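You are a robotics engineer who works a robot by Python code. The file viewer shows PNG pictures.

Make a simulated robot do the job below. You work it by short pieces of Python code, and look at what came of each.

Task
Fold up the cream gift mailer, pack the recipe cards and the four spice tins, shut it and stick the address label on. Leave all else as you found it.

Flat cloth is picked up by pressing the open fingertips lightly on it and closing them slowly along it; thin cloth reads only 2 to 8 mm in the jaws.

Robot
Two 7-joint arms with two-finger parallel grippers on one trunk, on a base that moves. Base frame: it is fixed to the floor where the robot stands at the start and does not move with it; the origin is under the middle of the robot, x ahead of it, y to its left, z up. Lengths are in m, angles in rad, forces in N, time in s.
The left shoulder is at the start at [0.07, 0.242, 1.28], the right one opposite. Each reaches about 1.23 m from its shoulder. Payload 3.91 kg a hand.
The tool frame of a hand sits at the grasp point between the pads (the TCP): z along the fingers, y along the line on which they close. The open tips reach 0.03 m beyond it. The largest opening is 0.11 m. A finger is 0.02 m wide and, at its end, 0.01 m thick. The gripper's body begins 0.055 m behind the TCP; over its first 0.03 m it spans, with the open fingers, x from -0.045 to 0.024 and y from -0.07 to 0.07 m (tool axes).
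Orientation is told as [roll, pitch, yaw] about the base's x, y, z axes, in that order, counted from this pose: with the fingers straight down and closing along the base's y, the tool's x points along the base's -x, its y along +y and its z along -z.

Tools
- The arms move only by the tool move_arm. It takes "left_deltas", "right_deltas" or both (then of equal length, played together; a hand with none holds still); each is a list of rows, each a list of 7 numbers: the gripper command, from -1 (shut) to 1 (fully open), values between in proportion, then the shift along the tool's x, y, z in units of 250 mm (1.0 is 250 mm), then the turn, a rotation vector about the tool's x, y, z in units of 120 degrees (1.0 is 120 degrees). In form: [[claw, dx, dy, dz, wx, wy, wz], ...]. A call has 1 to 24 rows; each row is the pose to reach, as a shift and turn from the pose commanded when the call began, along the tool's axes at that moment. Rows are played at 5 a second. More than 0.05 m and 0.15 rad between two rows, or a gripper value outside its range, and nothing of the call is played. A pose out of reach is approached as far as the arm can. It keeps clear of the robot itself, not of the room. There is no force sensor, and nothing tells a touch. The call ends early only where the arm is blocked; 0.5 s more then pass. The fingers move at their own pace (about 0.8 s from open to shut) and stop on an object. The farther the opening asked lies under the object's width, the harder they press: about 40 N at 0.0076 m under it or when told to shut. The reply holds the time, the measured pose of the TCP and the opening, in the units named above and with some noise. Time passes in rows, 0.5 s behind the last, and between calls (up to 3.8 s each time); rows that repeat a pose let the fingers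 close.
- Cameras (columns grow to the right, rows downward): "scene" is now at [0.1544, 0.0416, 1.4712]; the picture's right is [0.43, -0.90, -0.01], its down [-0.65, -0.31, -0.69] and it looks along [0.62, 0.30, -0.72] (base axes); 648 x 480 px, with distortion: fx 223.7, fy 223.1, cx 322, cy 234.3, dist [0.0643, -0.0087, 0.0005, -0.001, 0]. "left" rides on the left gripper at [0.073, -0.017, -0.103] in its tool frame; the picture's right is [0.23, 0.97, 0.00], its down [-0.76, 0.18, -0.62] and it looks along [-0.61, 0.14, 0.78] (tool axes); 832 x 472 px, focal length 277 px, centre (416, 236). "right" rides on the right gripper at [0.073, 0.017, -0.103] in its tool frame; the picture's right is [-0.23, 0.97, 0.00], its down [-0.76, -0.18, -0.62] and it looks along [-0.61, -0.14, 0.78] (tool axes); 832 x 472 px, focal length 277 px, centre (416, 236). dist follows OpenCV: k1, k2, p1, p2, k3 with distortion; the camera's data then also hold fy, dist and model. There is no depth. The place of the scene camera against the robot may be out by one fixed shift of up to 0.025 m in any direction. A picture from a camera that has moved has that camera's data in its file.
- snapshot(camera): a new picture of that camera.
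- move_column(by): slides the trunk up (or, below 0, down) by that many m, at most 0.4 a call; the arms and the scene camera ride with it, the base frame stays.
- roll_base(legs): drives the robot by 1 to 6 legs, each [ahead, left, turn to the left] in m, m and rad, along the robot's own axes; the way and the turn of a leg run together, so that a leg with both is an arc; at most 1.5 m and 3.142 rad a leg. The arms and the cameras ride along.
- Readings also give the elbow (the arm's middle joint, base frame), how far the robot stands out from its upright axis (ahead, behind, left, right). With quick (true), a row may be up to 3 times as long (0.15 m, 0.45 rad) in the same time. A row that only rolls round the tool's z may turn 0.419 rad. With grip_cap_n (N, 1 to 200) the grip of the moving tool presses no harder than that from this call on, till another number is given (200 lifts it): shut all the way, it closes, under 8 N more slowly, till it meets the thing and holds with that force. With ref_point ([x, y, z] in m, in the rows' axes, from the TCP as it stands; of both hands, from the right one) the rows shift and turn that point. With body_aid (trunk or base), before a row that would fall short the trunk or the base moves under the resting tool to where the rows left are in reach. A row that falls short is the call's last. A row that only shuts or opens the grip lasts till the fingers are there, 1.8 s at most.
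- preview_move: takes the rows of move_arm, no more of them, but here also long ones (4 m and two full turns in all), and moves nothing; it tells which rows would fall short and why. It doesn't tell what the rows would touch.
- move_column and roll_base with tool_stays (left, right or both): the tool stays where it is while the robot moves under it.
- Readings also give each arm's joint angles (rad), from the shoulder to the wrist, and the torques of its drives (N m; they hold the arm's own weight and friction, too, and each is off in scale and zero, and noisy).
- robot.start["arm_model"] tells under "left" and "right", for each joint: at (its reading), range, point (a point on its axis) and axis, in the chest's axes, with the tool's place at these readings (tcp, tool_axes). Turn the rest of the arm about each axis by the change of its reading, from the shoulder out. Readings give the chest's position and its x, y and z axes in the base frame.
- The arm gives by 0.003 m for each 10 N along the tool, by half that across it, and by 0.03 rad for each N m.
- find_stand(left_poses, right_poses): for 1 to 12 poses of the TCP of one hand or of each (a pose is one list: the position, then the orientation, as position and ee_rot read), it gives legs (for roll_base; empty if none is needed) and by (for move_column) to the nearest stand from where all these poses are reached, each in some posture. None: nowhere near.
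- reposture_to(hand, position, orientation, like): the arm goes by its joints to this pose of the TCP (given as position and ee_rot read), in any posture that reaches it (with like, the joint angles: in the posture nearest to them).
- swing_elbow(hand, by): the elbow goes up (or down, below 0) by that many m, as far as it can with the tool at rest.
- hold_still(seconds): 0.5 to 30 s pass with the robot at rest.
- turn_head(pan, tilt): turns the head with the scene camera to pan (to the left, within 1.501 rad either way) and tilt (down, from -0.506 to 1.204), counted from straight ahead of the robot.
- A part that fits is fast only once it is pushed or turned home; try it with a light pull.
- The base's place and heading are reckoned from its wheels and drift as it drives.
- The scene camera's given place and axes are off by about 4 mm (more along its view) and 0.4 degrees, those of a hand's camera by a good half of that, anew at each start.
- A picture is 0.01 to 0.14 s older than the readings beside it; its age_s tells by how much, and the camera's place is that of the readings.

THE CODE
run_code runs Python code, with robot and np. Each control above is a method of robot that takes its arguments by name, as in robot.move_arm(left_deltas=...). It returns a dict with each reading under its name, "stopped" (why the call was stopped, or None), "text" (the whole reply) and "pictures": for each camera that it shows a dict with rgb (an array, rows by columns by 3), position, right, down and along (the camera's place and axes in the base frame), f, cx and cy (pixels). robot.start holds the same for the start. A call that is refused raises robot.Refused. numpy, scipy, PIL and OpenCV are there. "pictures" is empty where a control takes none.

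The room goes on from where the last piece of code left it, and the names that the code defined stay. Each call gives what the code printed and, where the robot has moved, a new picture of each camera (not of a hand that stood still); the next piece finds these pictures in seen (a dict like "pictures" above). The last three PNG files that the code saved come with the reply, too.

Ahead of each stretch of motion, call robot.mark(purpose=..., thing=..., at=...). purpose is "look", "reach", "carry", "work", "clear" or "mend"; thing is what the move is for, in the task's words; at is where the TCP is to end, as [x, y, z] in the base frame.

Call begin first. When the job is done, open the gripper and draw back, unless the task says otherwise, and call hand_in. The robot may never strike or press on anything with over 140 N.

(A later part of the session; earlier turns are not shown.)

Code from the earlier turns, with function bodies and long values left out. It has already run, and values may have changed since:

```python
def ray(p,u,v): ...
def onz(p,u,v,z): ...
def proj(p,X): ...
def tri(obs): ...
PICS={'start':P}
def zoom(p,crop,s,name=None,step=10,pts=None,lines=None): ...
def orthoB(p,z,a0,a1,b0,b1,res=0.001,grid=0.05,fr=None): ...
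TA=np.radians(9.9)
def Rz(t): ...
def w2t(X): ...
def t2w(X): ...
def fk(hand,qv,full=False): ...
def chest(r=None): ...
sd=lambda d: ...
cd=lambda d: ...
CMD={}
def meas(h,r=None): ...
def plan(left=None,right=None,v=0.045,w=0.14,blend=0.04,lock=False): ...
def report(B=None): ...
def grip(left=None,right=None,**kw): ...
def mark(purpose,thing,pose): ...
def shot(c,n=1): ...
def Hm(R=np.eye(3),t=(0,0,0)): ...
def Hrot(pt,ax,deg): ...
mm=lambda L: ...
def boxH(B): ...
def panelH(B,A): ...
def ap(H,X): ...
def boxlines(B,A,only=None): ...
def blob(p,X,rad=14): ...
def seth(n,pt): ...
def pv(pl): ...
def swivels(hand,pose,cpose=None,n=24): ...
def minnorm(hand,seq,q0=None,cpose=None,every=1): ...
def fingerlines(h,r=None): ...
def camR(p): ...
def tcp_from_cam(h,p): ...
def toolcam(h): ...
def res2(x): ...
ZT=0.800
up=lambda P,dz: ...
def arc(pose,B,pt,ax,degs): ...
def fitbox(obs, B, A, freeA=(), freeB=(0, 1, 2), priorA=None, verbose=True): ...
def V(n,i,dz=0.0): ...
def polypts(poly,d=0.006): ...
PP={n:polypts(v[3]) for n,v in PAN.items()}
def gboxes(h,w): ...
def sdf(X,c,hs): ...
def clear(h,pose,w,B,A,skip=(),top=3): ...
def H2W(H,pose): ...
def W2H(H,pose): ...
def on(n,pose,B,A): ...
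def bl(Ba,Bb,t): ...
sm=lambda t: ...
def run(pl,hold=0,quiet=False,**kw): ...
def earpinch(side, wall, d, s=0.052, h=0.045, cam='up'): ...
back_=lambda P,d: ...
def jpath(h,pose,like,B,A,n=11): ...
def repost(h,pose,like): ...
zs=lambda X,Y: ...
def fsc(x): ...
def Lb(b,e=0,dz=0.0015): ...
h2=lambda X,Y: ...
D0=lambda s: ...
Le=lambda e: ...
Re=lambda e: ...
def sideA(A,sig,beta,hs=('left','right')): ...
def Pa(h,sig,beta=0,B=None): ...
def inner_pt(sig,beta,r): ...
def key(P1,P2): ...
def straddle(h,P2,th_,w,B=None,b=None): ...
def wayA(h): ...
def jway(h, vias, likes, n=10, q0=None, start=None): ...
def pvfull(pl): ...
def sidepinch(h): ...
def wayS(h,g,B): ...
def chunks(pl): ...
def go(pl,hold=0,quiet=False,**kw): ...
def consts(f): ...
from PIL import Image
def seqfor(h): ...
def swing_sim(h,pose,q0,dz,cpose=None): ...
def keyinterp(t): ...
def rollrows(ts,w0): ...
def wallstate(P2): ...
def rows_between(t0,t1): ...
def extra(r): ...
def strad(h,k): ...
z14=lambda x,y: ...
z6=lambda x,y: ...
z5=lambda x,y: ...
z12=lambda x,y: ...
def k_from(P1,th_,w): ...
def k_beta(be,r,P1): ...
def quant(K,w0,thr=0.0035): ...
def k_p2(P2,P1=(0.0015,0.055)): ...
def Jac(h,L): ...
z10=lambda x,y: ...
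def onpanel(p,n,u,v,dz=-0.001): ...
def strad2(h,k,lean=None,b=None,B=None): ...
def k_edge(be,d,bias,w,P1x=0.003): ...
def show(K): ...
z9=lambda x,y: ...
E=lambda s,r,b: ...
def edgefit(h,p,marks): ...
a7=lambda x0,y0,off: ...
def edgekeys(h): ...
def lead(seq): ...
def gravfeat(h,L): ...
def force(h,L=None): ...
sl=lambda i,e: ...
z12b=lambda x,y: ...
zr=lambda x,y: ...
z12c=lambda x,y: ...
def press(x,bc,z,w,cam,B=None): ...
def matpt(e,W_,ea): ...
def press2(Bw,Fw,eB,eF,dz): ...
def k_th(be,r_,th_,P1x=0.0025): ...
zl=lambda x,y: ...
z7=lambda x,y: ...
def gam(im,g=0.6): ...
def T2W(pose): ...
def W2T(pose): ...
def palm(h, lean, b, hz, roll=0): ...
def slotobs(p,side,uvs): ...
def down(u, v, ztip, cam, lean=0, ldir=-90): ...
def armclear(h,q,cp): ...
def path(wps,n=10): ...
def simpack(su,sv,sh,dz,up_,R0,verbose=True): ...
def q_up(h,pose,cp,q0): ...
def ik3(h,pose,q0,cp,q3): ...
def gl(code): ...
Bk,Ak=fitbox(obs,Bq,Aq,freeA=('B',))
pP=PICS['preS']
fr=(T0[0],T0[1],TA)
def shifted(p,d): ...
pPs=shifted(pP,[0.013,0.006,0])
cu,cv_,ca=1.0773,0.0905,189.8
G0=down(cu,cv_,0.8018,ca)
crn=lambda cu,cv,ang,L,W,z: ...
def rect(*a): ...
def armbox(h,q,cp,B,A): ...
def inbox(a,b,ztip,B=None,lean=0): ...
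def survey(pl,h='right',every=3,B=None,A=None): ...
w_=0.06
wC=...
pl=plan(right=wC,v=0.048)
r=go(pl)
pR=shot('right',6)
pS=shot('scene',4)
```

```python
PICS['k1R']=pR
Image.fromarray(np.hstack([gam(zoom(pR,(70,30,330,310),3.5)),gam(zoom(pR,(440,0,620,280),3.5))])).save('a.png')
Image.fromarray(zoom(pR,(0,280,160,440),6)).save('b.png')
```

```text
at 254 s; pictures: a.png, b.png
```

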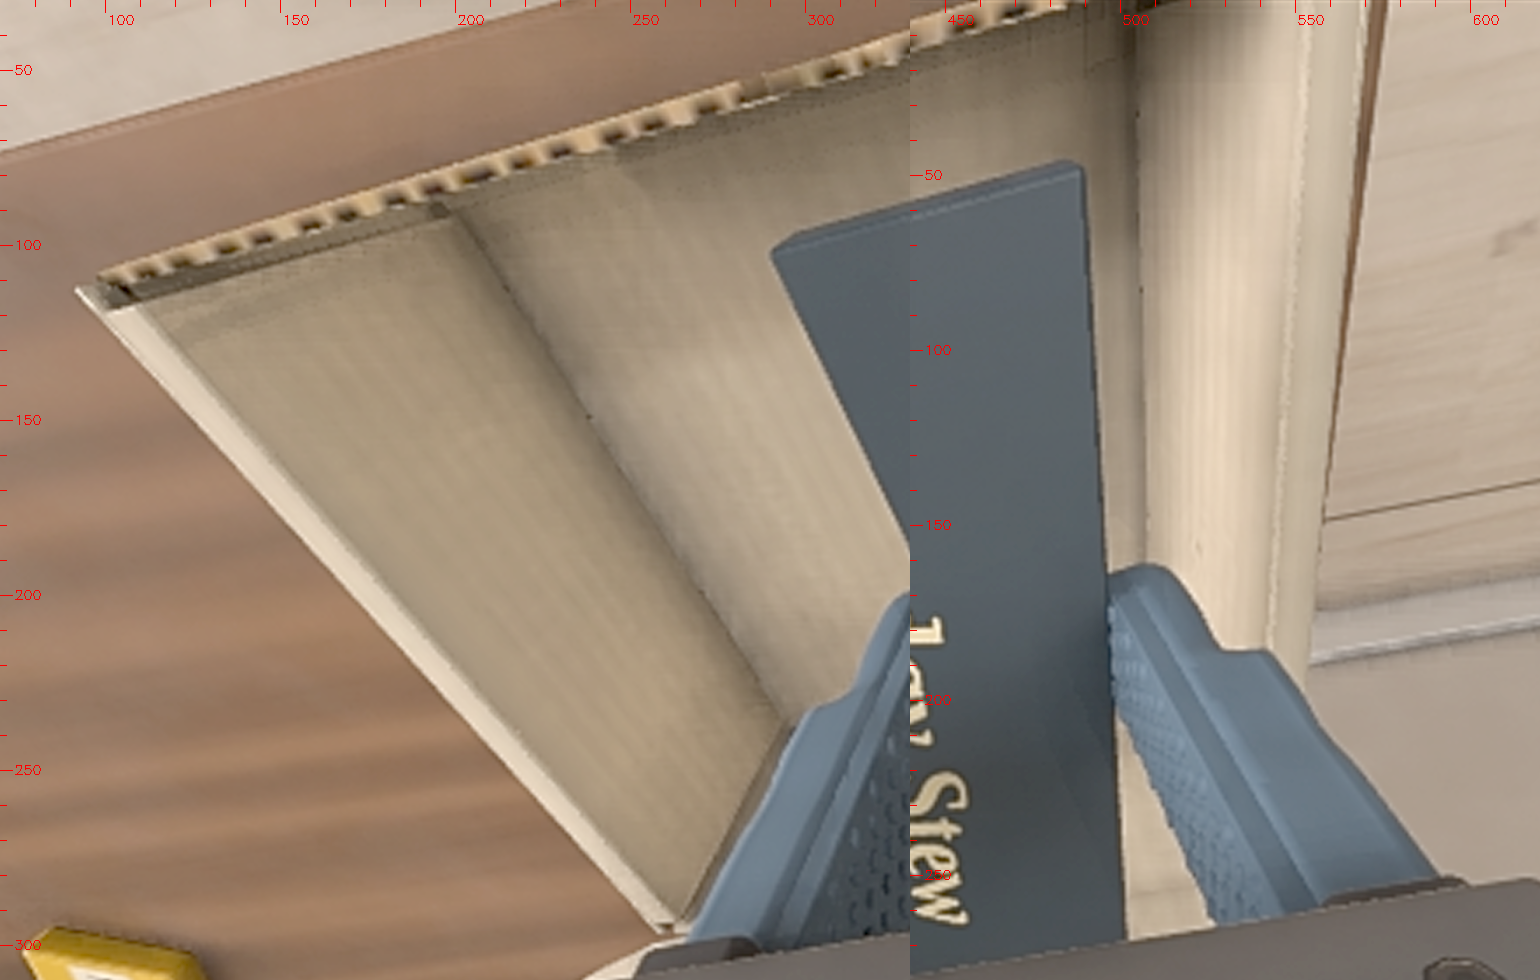

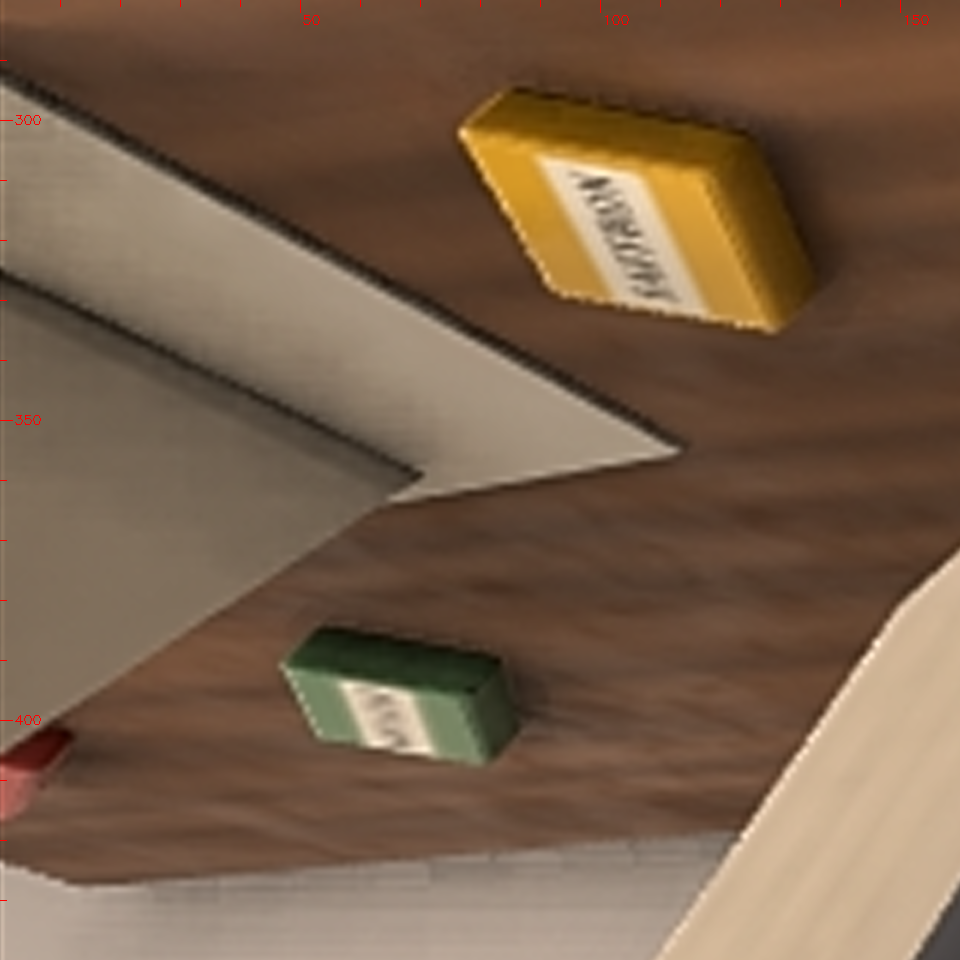

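```python
obs=[(pR,'oR',V('oR',1)+[0,0,-0.0011],91.7,112.5),(pR,'oR',V('oR',2)+[0,0,-0.0011],258,296.5),(pR,'base',np.array([0.1192,-0.0265,0.0011]),238.6,149.3),(pR,'base',np.array([0.1192,0.0265,0.0011]),271,199.5),
     (pR,'base',np.array([-0.1192,-0.0595,0.0011]),505,32.5),(pR,'base',np.array([-0.1192,-0.0265,0.0011]),506,83),(pR,'F',V('F',4),289,54,2),(pR,'dR',V('dR',6),149.5,381.5,2)]
Bk,Ak=fitbox(obs,Bk,Ak)
t=tcp_from_cam('right',pR)
for uv in((290.5,102.5),(489.5,49)):
    o,d=ray(pR,*uv); o=(o-t[0])@t[1]; d=d@t[1]; print('card corner in tool',np.round(o+d*(0.020-o[2])/d[2],4))
for z in(0.816,0.818,0.82):
    print(z,'yellow',[np.round(w2t(onz(pR,*uv,z))[:2],3).tolist() for uv in((76.5,302),(117.5,309.5),(129,335),(92,329))],'green',[np.round(w2t(onz(pR,*uv,z))[:2],3).tolist() for uv in((47,390.7),(78.5,395.3),(81,407.3),(52,403))])
print('bottoms',[np.round(w2t(onz(pR,*uv,ZT))[:2],3).tolist() for uv in((85,294.5),(123,301.5),(136,326),(53.5,384.7),(83,389.5),(87,400.5),(12,401.5))])
print(w2t(t[0])-w2t(CMD['right'][0]))
```

```text
B [0.1725 0.1097 2.2882 0.     0.     0.    ] A {'F': 89.0, 'B': 88.2, 'eFR': 90.0, 'eFL': 90.0, 'eBR': 90.0, 'eBL': 90.0, 'lid': 0.0, 'oL': 90.0, 'sL': 90.0, 'iL': 90.0, 'oR': 90.0, 'sR': 90.0, 'iR': 90.0} res [  2.1   4.6   5.8   2.9   2.1   3.    2.1   1.2  -0.6  -4.5   0.7  -3.9   9.   -2.3 -27.8  50.8]
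card corner in tool [ 0.0577 -0.0394  0.02  ]
card corner in tool [0.0576 0.0412 0.02  ]
0.816 yellow [[0.613, 0.221], [0.575, 0.246], [0.611, 0.301], [0.65, 0.277]] green [[0.922, 0.428], [0.883, 0.458], [0.934, 0.507], [0.97, 0.476]]
0.818 yellow [[0.609, 0.22], [0.571, 0.244], [0.607, 0.299], [0.646, 0.274]] green [[0.915, 0.425], [0.876, 0.454], [0.927, 0.503], [0.963, 0.473]]
0.82 yellow [[0.605, 0.218], [0.567, 0.242], [0.602, 0.296], [0.641, 0.272]] green [[0.908, 0.421], [0.87, 0.45], [0.92, 0.499], [0.956, 0.469]]
bottoms [[0.621, 0.224], [0.583, 0.248], [0.614, 0.301], [0.937, 0.437], [0.901, 0.467], [0.943, 0.513], [1.105, 0.483]]
[ 0.0023 -0.0007  0.0001]
at 254 s; pictures: none, as the robot has not moved
```

```python
Bk,Ak=fitbox(obs[:-1],Bk,Ak)
print(proj(pR,ap(panelH(Bk,Ak)['dR'],V('dR',5))))
PC=inbox(-0.048,-0.003,0.8022)
pl=plan(right=[(*inbox(-0.048,-0.003,0.87),w_),(*PC,w_)],v=0.04); qs=survey(pl,every=1)
print(clear('right',PC,0.093,Bk,Ak,top=5))
```

```text
B [0.1744 0.1099 1.2664 0.     0.     0.    ] A {'F': 89.0, 'B': 88.2, 'eFR': 90.0, 'eFL': 90.0, 'eBR': 90.0, 'eBL': 90.0, 'lid': 0.0, 'oL': 90.0, 'sL': 90.0, 'iL': 90.0, 'oR': 90.0, 'sR': 90.0, 'iR': 90.0} res [-2.2  0.7  1.2  2.  -0.7  1.2 -1.1  0.  -1.6 -0.4 -1.  -0.4  8.7 -2.1]
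[151.733  383.4292]
0 [0.128 0.103 0.923] [ 1.19 -0.04 -1.81  1.23 -1.87  1.24 -1.28] ([0.217], array([0.59, 0.21, 1.28])) (0.036, 'tuck') [(34, 'iL', 'tip+')]
1 [0.127 0.106 0.885] [ 1.15 -0.06 -1.82  1.16 -1.88  1.21 -1.31] ([0.211], array([0.58, 0.2 , 1.26])) (0.024, 'tuck') [(23, 'iL', 'fin+')]
2 [0.126 0.106 0.847] [ 1.11 -0.08 -1.84  1.08 -1.9   1.17 -1.35] ([0.207], array([0.58, 0.18, 1.24])) (0.023, 'tuck') [(15, 'base', 'tip+')]
3 [0.126 0.106 0.832] [ 1.09 -0.09 -1.85  1.05 -1.9   1.15 -1.36] ([0.207], array([0.57, 0.18, 1.24])) (0.025, 'tuck') [(0, 'base', 'tip+')]
[(0, 'base', 'tip+'), (2, 'table', 'tip+'), (6, 'iL', 'body'), (6, 'sL', 'body'), (11, 'eBL', 'fin+')]
at 254 s; pictures: none, as the robot has not moved
```

```python
PC=inbox(-0.048,-0.004,0.8028)
mark('carry','recipe cards',PC)
pl=plan(right=[(*inbox(-0.048,-0.004,0.87),w_),(*PC,w_)],v=0.04); r=go(pl,quiet=True); print(force('right'),w2t(meas('right')[0]))
r=grip(right=0.094,quiet=True); print(r['right_grip_width'])
def tinpose(c,ang,off=0,ztip=0.8035,lean=0,dz=0):
    # ang: azimuth of the camera side (along the tin); off: grasp point's shift toward the camera side
    return down(c[0]+off*cd(ang),c[1]+off*sd(ang),ztip+dz,ang,lean,ang)
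YC,YA=(0.618,0.260),235.5
GY=tinpose(YC,YA,0.008,0.8045,10)
mark('reach','yellow spice tin',GY)
pl=plan(right=[(*inbox(-0.048,-0.006,0.86),0.094),(*inbox(-0.04,-0.012,0.925),0.094),(*down(0.40,0.10,0.93,255,5,255),0.082),(*down(0.58,0.225,0.895,YA,10,YA),0.082),(*tinpose(YC,YA,0.008,0.8045,10,0.045),0.082),(*GY,0.082)],v=0.048)
qs=survey(pl,every=2)
```

```text
[1.8 1.9 2.4] [0.1281 0.1051 0.8339]
0.0941
0 [0.127 0.104 0.861] [ 1.13 -0.08 -1.84  1.11 -1.89  1.18 -1.33] ([0.209], array([0.58, 0.19, 1.25])) (0.024, 'tuck') [(6, 'iL', 'fin+')]
2 [0.145 0.098 0.948] [ 1.22  0.   -1.8   1.32 -1.87  1.27 -1.22] ([0.216], array([0.6 , 0.23, 1.3 ])) (0.05, 'tuck') [(48, 'iL', 'tip+')]
4 [0.237 0.097 0.957] [ 1.24  0.16 -1.84  1.58 -1.94  1.29 -1.  ] ([0.189], array([0.67, 0.27, 1.31])) (0.063, 'tuck') [(43, 'iR', 'tip-')]
6 [0.329 0.097 0.959] [ 1.25  0.3  -1.87  1.79 -2.03  1.31 -0.82] ([0.174], array([0.75, 0.3 , 1.31])) (0.08, 'tuck') [(44, 'iR', 'tip+')]
8 [0.42  0.112 0.956] [ 1.24  0.45 -1.91  1.94 -2.11  1.32 -0.68] ([0.159], array([0.83, 0.32, 1.32])) (0.122, 'tuck') [(48, 'dR', 'block')]
10 [0.495 0.164 0.941] [ 1.24  0.6  -1.93  1.98 -2.16  1.31 -0.62] ([0.139], array([0.9 , 0.33, 1.33])) (0.13, 'dR') [(74, 'dR', 'body')]
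12 [0.57  0.216 0.922] [ 1.23  0.73 -1.96  1.99 -2.2   1.28 -0.58] ([0.109], array([0.98, 0.32, 1.34])) (0.164, 'dR') [(91, 'table', 'tip+')]
14 [0.611 0.249 0.853] [ 1.16  0.77 -1.99  1.87 -2.25  1.17 -0.63] ([0.051], array([1.  , 0.31, 1.31])) (0.182, 'dR') [(21, 'table', 'tip+')]
15 [0.611 0.249 0.834] [ 1.14  0.75 -1.99  1.84 -2.27  1.15 -0.63] ([0.043], array([1.  , 0.31, 1.3 ])) (0.18, 'dR') [(3, 'table', 'tip+')]
at 256 s; pictures: scene, right
```

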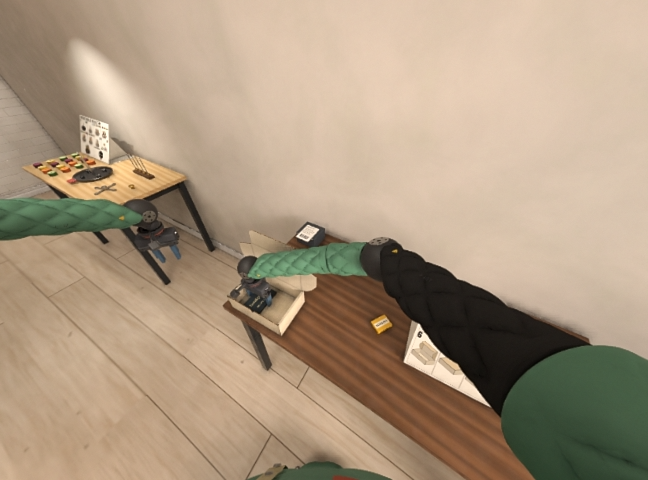

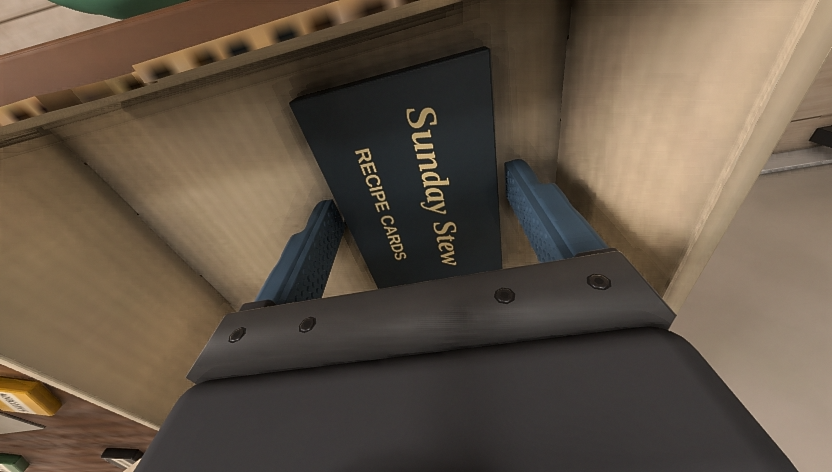

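```python
r=go(pl); pR=shot('right',4)
print(armclear('right',np.array(r['right_joint angles']),chest()))
Image.fromarray(zoom(pR,(200,30,650,320),3,lines=rect(*YC,YA,0.066,0.047,0.817))).save('a.png')
```

```text
left tcp(table) [-0.1547 -0.0066  1.049 ] err mm [ 1.1  0.1 -2. ] deg [0. 0. 0.] grip 0.0387 q [ 1.69  1.13 -2.2   1.59 -1.54  1.04 -2.35] tau [37.39, -2.91, 22.24, 3.26, 0.26, 0.32, -0.38] elbow [-0.07 -0.44  1.5 ]
right tcp(table) [0.6111 0.2482 0.8351] err mm [ 0.6 -0.9  1.1] deg [-0.  -0.1  0.4] grip 0.0822 q [ 1.14  0.76 -2.    1.87 -2.29  1.16 -0.61] tau [37.57, 6.68, 14.39, 7.16, -0.03, 0.01, -0.23] elbow [1.01 0.31 1.3 ]
clock 259.5 chest z 1.4883
([0.05], array([1.  , 0.31, 1.31]))
at 259 s; pictures: scene, right, a.png
```

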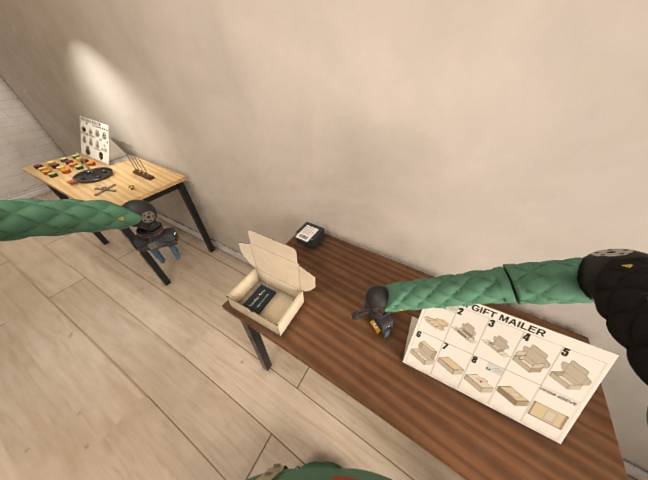

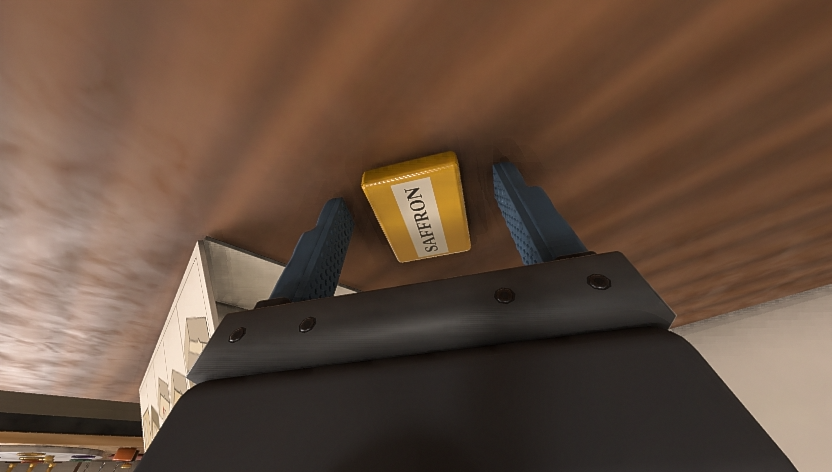

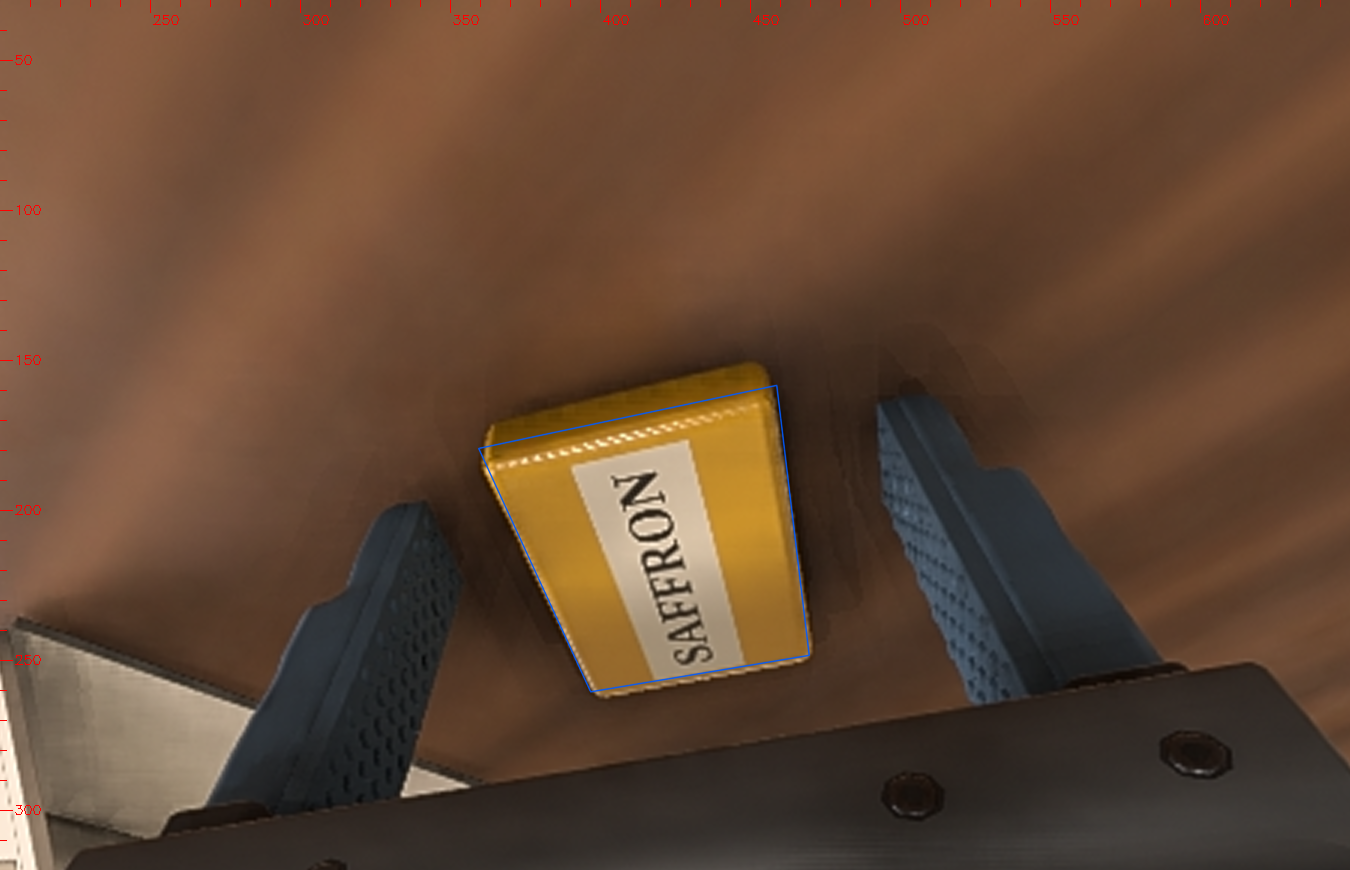

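```python
wt=0.02
r=grip(right=wt,quiet=True); print(r['right_grip_width'])
PY=inbox(-0.048,0.023,0.8172,lean=10)
mark('carry','yellow spice tin',PY)
pl=plan(right=[(*tinpose(YC,YA,0.008,0.8045,10,0.05),wt),(*down(0.55,0.19,0.905,240,10,240),wt),(*down(0.40,0.115,0.925,258,10,258),wt),(*inbox(-0.04,0.015,0.92,lean=10),wt),(*inbox(-0.048,0.023,0.86,lean=10),wt),(*PY,wt)],v=0.048)
qs=survey(pl,every=2)
```

```text
0.0489
0 [0.61  0.249 0.863] [ 1.17  0.77 -1.99  1.89 -2.25  1.18 -0.63] ([0.055], array([1.01, 0.31, 1.32])) (0.183, 'dR') [(32, 'table', 'tip+')]
2 [0.561 0.2   0.923] [ 1.22  0.71 -1.96  2.   -2.21  1.3  -0.58] ([0.115], array([0.97, 0.32, 1.33])) (0.159, 'dR') [(91, 'table', 'tip+')]
4 [0.482 0.152 0.943] [ 1.24  0.55 -1.95  1.98 -2.18  1.35 -0.62] ([0.145], array([0.88, 0.33, 1.32])) (0.13, 'dR') [(67, 'dR', 'body')]
6 [0.395 0.114 0.953] [ 1.26  0.38 -1.93  1.9  -2.15  1.36 -0.73] ([0.166], array([0.79, 0.32, 1.32])) (0.112, 'tuck') [(47, 'dR', 'block')]
8 [0.299 0.113 0.953] [ 1.26  0.23 -1.9   1.71 -2.08  1.34 -0.86] ([0.185], array([0.71, 0.29, 1.32])) (0.075, 'tuck') [(42, 'iR', 'tip+')]
10 [0.204 0.116 0.951] [ 1.26  0.08 -1.87  1.49 -2.03  1.32 -1.03] ([0.209], array([0.64, 0.26, 1.32])) (0.061, 'tuck') [(46, 'lid', 'block')]
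12 [0.129 0.123 0.913] [ 1.21 -0.07 -1.87  1.22 -2.    1.26 -1.2 ] ([0.23], array([0.58, 0.21, 1.29])) (0.041, 'tuck') [(37, 'iL', 'fin+')]
14 [0.126 0.127 0.847] [ 1.14 -0.11 -1.91  1.08 -2.03  1.18 -1.25] ([0.221], array([0.57, 0.18, 1.26])) (0.031, 'tuck') [(13, 'base', 'tip+')]
at 261 s; pictures: scene, right
```

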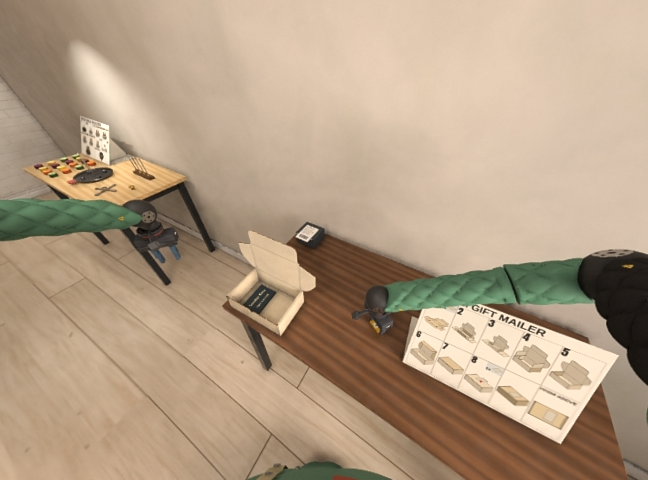

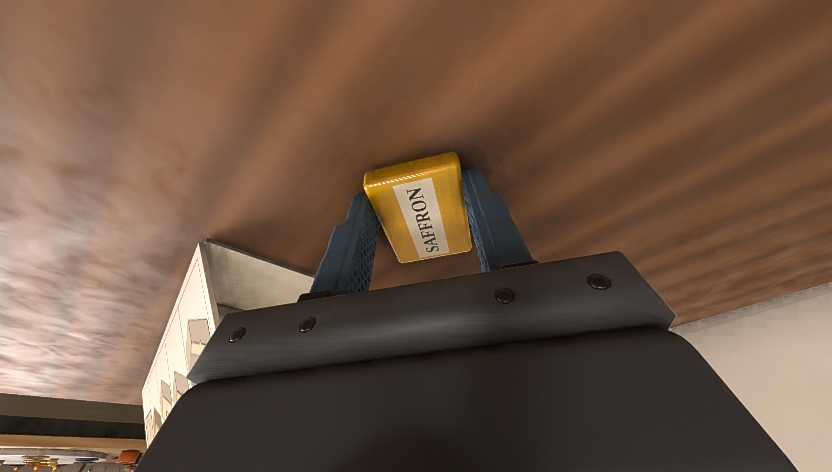

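```python
r=go(pl,quiet=True); print(force('right'),w2t(meas('right')[0]))
r=grip(right=0.066,quiet=True); print(r['right_grip_width'])
KC,KA=(0.709,0.496),250
GK=tinpose(KC,KA,0.015,0.8035,0)
wK=[(*inbox(-0.048,0.021,0.86,lean=10),0.066),(*inbox(-0.04,0.012,0.92,lean=10),0.07),(*down(0.42,0.115,0.93,262,6,262),0.082),(*down(0.58,0.30,0.95,255),0.082),(*down(0.68,0.46,0.92,KA),0.082)]
pl=plan(right=wK+[(*tinpose(KC,KA,0.015,0.8035,0,0.045),0.082),(*GK,0.082)],v=0.048); qs=survey(pl,every=2)
for q3 in(-2.1,-2.3,-2.45):
    q,e=ik3('right',GK,qs[-1],chest(),q3); print(np.round(q,2),e,armclear('right',q,chest()))
```

```text
[1.1 0.  1.1] [0.1278 0.1273 0.8481]
0.0662
0 [0.126 0.125 0.875] [ 1.17 -0.08 -1.89  1.15 -2.02  1.21 -1.22] ([0.223], array([0.57, 0.2 , 1.27])) (0.031, 'tuck') [(20, 'iL', 'fin+')]
2 [0.162 0.116 0.95 ] [ 1.26  0.02 -1.86  1.39 -2.    1.3  -1.11] ([0.224], array([0.6 , 0.24, 1.31])) (0.058, 'tuck') [(48, 'lid', 'block')]
4 [0.254 0.114 0.954] [ 1.27  0.18 -1.88  1.63 -2.04  1.31 -0.98] ([0.196], array([0.68, 0.28, 1.32])) (0.066, 'tuck') [(38, 'iR', 'tip-')]
6 [0.347 0.113 0.957] [ 1.27  0.33 -1.9   1.82 -2.08  1.31 -0.88] ([0.176], array([0.76, 0.31, 1.32])) (0.083, 'tuck') [(42, 'iR', 'tip+')]
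8 [0.435 0.132 0.962] [ 1.27  0.5  -1.93  1.97 -2.11  1.29 -0.85] ([0.164], array([0.85, 0.33, 1.33])) (0.127, 'tuck') [(47, 'dR', 'block')]
10 [0.496 0.202 0.969] [ 1.3   0.66 -1.93  1.97 -2.05  1.22 -0.97] ([0.151], array([0.93, 0.33, 1.36])) (0.149, 'dR') [(71, 'dR', 'body')]
12 [0.556 0.272 0.977] [ 1.33  0.8  -1.92  1.94 -1.96  1.16 -1.12] ([0.129], array([1.  , 0.33, 1.38])) (0.208, 'dR') [(141, 'dR', 'cam')]
14 [0.61  0.347 0.971] [ 1.34  0.89 -1.92  1.85 -1.88  1.11 -1.28] ([0.101], array([1.05, 0.32, 1.39])) (0.274, 'dR') [(141, 'table', 'tip+')]
16 [0.658 0.425 0.957] [ 1.33  0.94 -1.91  1.71 -1.81  1.06 -1.43] ([0.095], array([1.07, 0.31, 1.4 ])) (0.344, 'dR') [(127, 'table', 'tip+')]
18 [0.697 0.476 0.897] [ 1.26  0.92 -1.92  1.54 -1.76  0.97 -1.57] ([0.099], array([1.07, 0.3 , 1.37])) (0.389, 'dR') [(67, 'table', 'tip+')]
20 [0.704 0.482 0.834] [ 1.19  0.87 -1.93  1.42 -1.76  0.9  -1.61] ([0.068], array([1.05, 0.3 , 1.34])) (0.391, 'dR') [(3, 'table', 'tip+')]
[ 1.29  0.83 -2.1   1.42 -1.68  0.82 -1.59] 3.897677828669266e-16 ([0.078], array([1.03, 0.32, 1.37]))
[ 1.4   0.78 -2.3   1.42 -1.57  0.71 -1.58] 1.9876281111376787e-16 ([0.086], array([1.  , 0.33, 1.4 ]))
[ 1.48  0.72 -2.45  1.42 -1.47  0.63 -1.59] 4.542789487807732e-16 ([0.092], array([0.97, 0.34, 1.43]))
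at 266 s; pictures: scene, right
```

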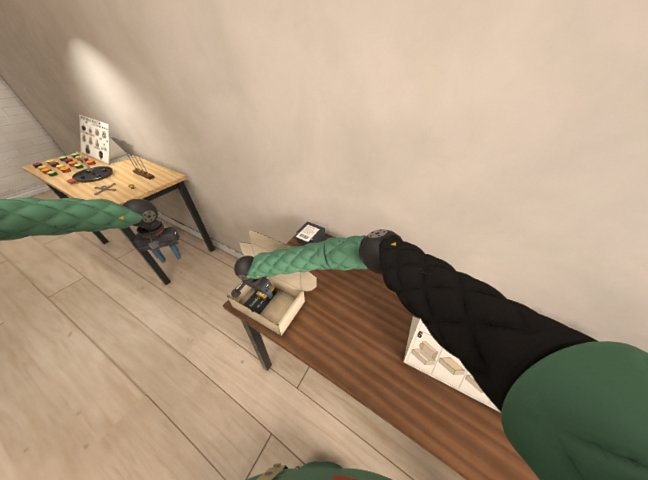

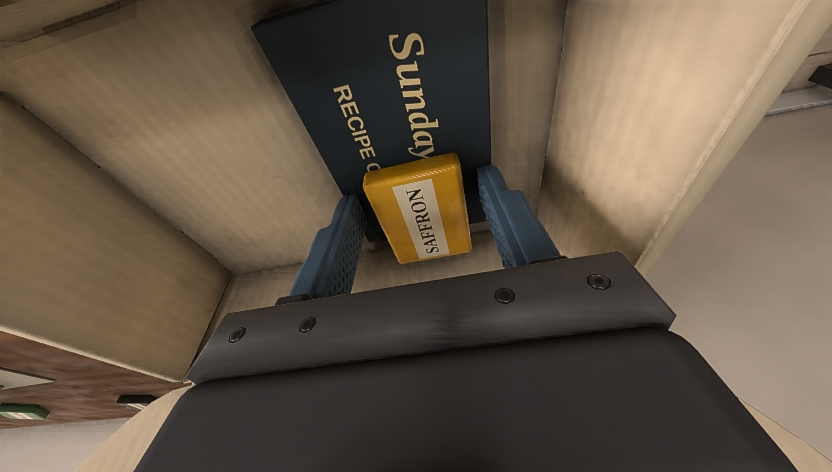

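```python
mark('reach','black spice tin',GK)
r=go(plan(right=wK[:-1]+[(*down(0.685,0.465,0.905,KA),0.082)],v=0.048)); pR=shot('right',6); PICS['k2R']=pR
Image.fromarray(orthoB(pR,0.817,0.62,1.22,0.38,0.62,res=0.0004,grid=0.05,fr=fr)).save('a.png')
Image.fromarray(zoom(pR,(300,100,520,300),5,lines=rect(*KC,KA,0.066,0.047,0.817))).save('b.png')
```

```text
left tcp(table) [-0.1555 -0.0057  1.0505] err mm [ 0.3  1.  -0.5] deg [0. 0. 0.] grip 0.0387 q [ 1.69  1.13 -2.2   1.59 -1.53  1.03 -2.36] tau [37.01, -3.14, 22.26, 1.92, 0.32, 0.25, -0.38] elbow [-0.07 -0.44  1.5 ]
right tcp(table) [0.6872 0.4686 0.9358] err mm [2.2 3.6 0.8] deg [-0.1 -0.1  0.1] grip 0.0822 q [ 1.3   0.96 -1.89  1.64 -1.8   1.04 -1.51] tau [40.54, 7.27, 16.5, 3.06, 0.12, 0.16, -0.11] elbow [1.09 0.3  1.39]
clock 270.0 chest z 1.4904
at 270 s; pictures: scene, right, a.png, b.png
```

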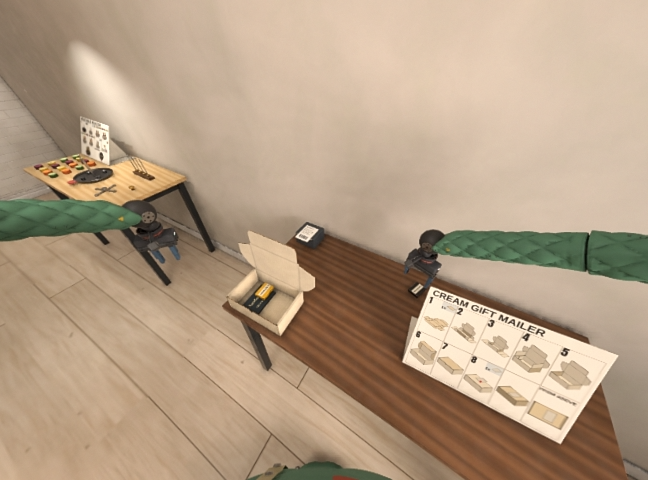

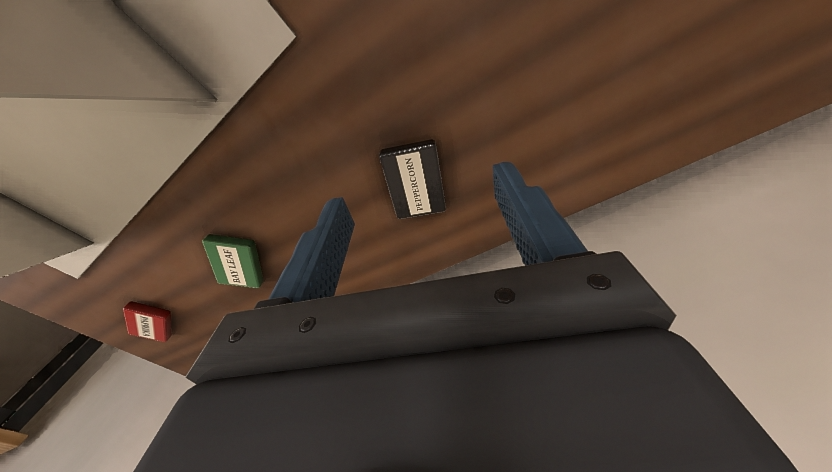

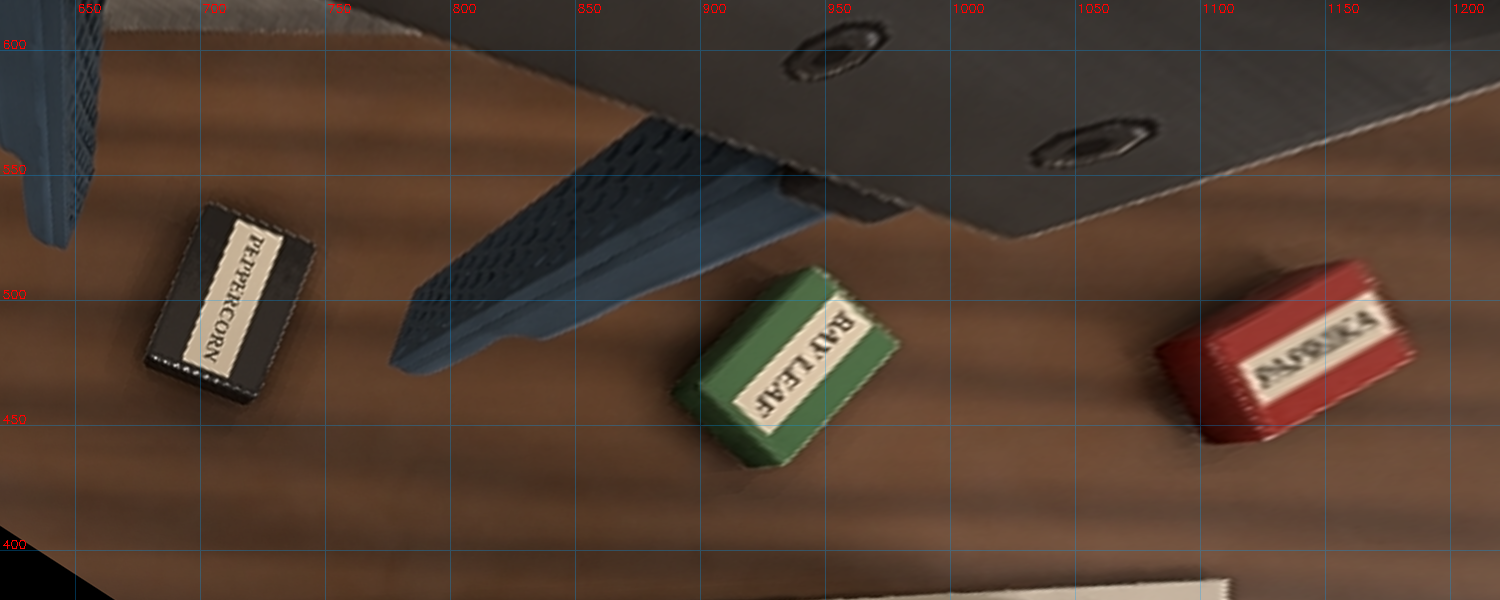

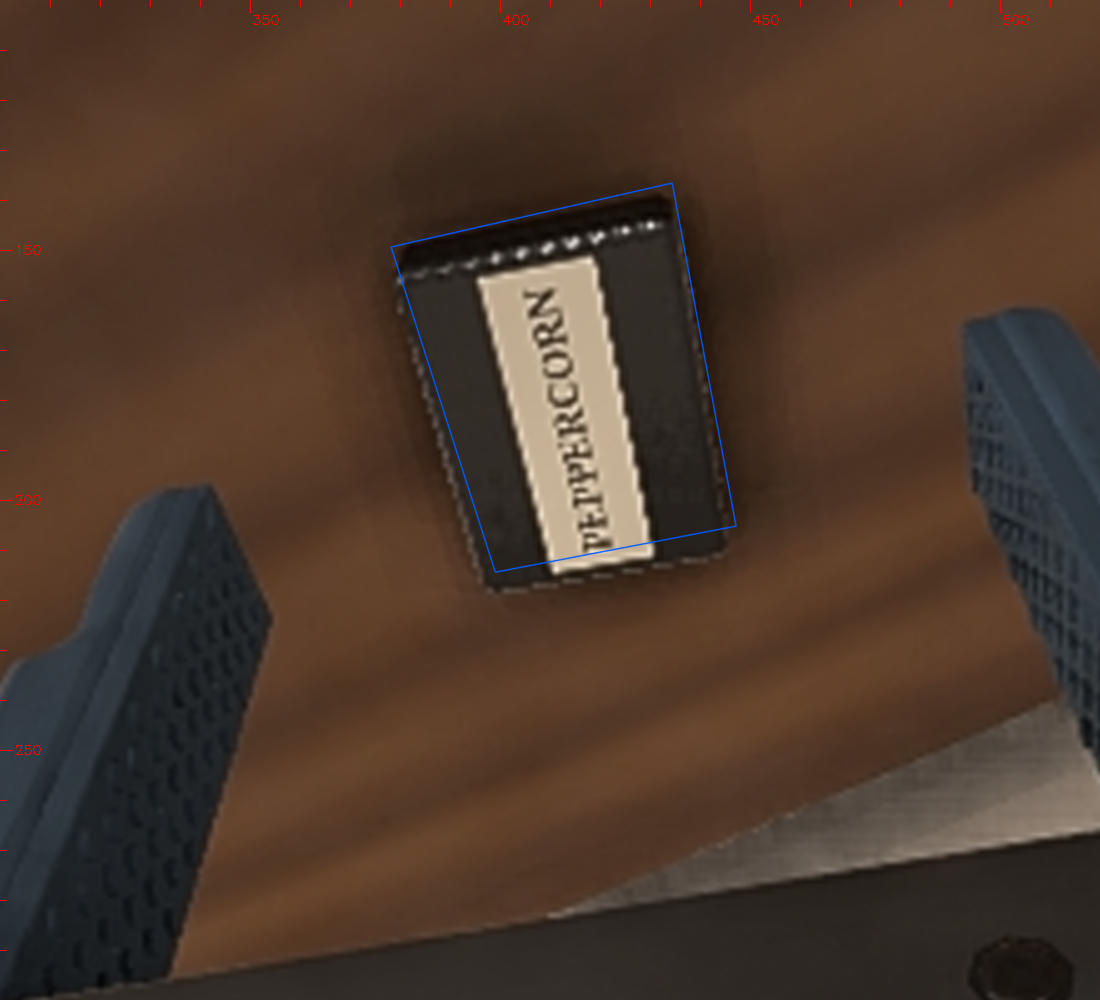

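```python
KC,KA=(0.7128,0.502),249
GK=tinpose(KC,KA,0.016,0.8022,0)
r=go(plan(right=[(*tinpose(KC,KA,0.016,0.8022,0,0.04),0.078),(*GK,0.078)],v=0.04),quiet=True); print(w2t(meas('right')[0]),armclear('right',np.array(r['right_joint angles']),chest()))
r=grip(right=wt,quiet=True); print(r['right_grip_width'])
pR=shot('right',4); PICS['k3R']=pR
Image.fromarray(zoom(pR,(200,30,650,320),3,lines=rect(*KC,KA,0.066,0.047,0.814))).save('a.png')
PK2=inbox(0.055,0.017,0.8050)
pl=plan(right=[(*tinpose(KC,KA,0.016,0.8022,0,0.06),wt),(*down(0.66,0.45,0.92,KA),wt),(*down(0.57,0.29,0.95,255),wt),(*down(0.44,0.115,0.935,265),wt),(*inbox(0.062,0.008,0.92),wt),(*inbox(0.055,0.016,0.86),wt),(*PK2,wt)],v=0.048)
qs=survey(pl,every=2)
```

```text
[0.7085 0.4889 0.8325] ([0.072], array([1.06, 0.3 , 1.34]))
0.0492
0 [0.707 0.487 0.86 ] [ 1.22  0.89 -1.92  1.46 -1.76  0.94 -1.58] ([0.085], array([1.06, 0.31, 1.35])) (0.398, 'dR') [(30, 'table', 'tip+')]
2 [0.67  0.456 0.936] [ 1.31  0.92 -1.91  1.62 -1.78  1.04 -1.47] ([0.105], array([1.07, 0.31, 1.39])) (0.365, 'dR') [(106, 'table', 'tip+')]
4 [0.622 0.382 0.963] [ 1.33  0.89 -1.91  1.78 -1.85  1.09 -1.31] ([0.096], array([1.06, 0.32, 1.39])) (0.296, 'dR') [(133, 'table', 'tip+')]
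6 [0.576 0.301 0.977] [ 1.33  0.83 -1.92  1.9  -1.92  1.14 -1.17] ([0.118], array([1.02, 0.33, 1.39])) (0.233, 'dR') [(147, 'table', 'tip+')]
8 [0.521 0.225 0.974] [ 1.31  0.71 -1.92  1.96 -1.98  1.18 -1.06] ([0.142], array([0.97, 0.33, 1.37])) (0.173, 'dR') [(96, 'dR', 'body')]
10 [0.466 0.15  0.968] [ 1.28  0.57 -1.93  1.98 -2.02  1.22 -0.97] ([0.159], array([0.89, 0.33, 1.35])) (0.138, 'dR') [(54, 'dR', 'body')]
12 [0.384 0.116 0.961] [ 1.27  0.41 -1.9   1.87 -1.99  1.24 -0.99] ([0.169], array([0.8 , 0.32, 1.33])) (0.088, 'tuck') [(38, 'dR', 'block')]
14 [0.29  0.118 0.954] [ 1.26  0.25 -1.87  1.66 -1.92  1.24 -1.09] ([0.183], array([0.72, 0.3 , 1.32])) (0.039, 'tuck') [(31, 'tuck', 'wrist')]
16 [0.231 0.125 0.901] [ 1.21  0.13 -1.88  1.44 -1.91  1.19 -1.21] ([0.173], array([0.67, 0.26, 1.29])) (0.02, 'tuck') [(22, 'iR', 'fin-')]
18 [0.229 0.128 0.835] [ 1.14  0.1  -1.91  1.32 -1.94  1.13 -1.26] ([0.15], array([0.66, 0.24, 1.25])) (0.016, 'tuck') [(3, 'base', 'tip+')]
at 273 s; pictures: scene, right, a.png
```

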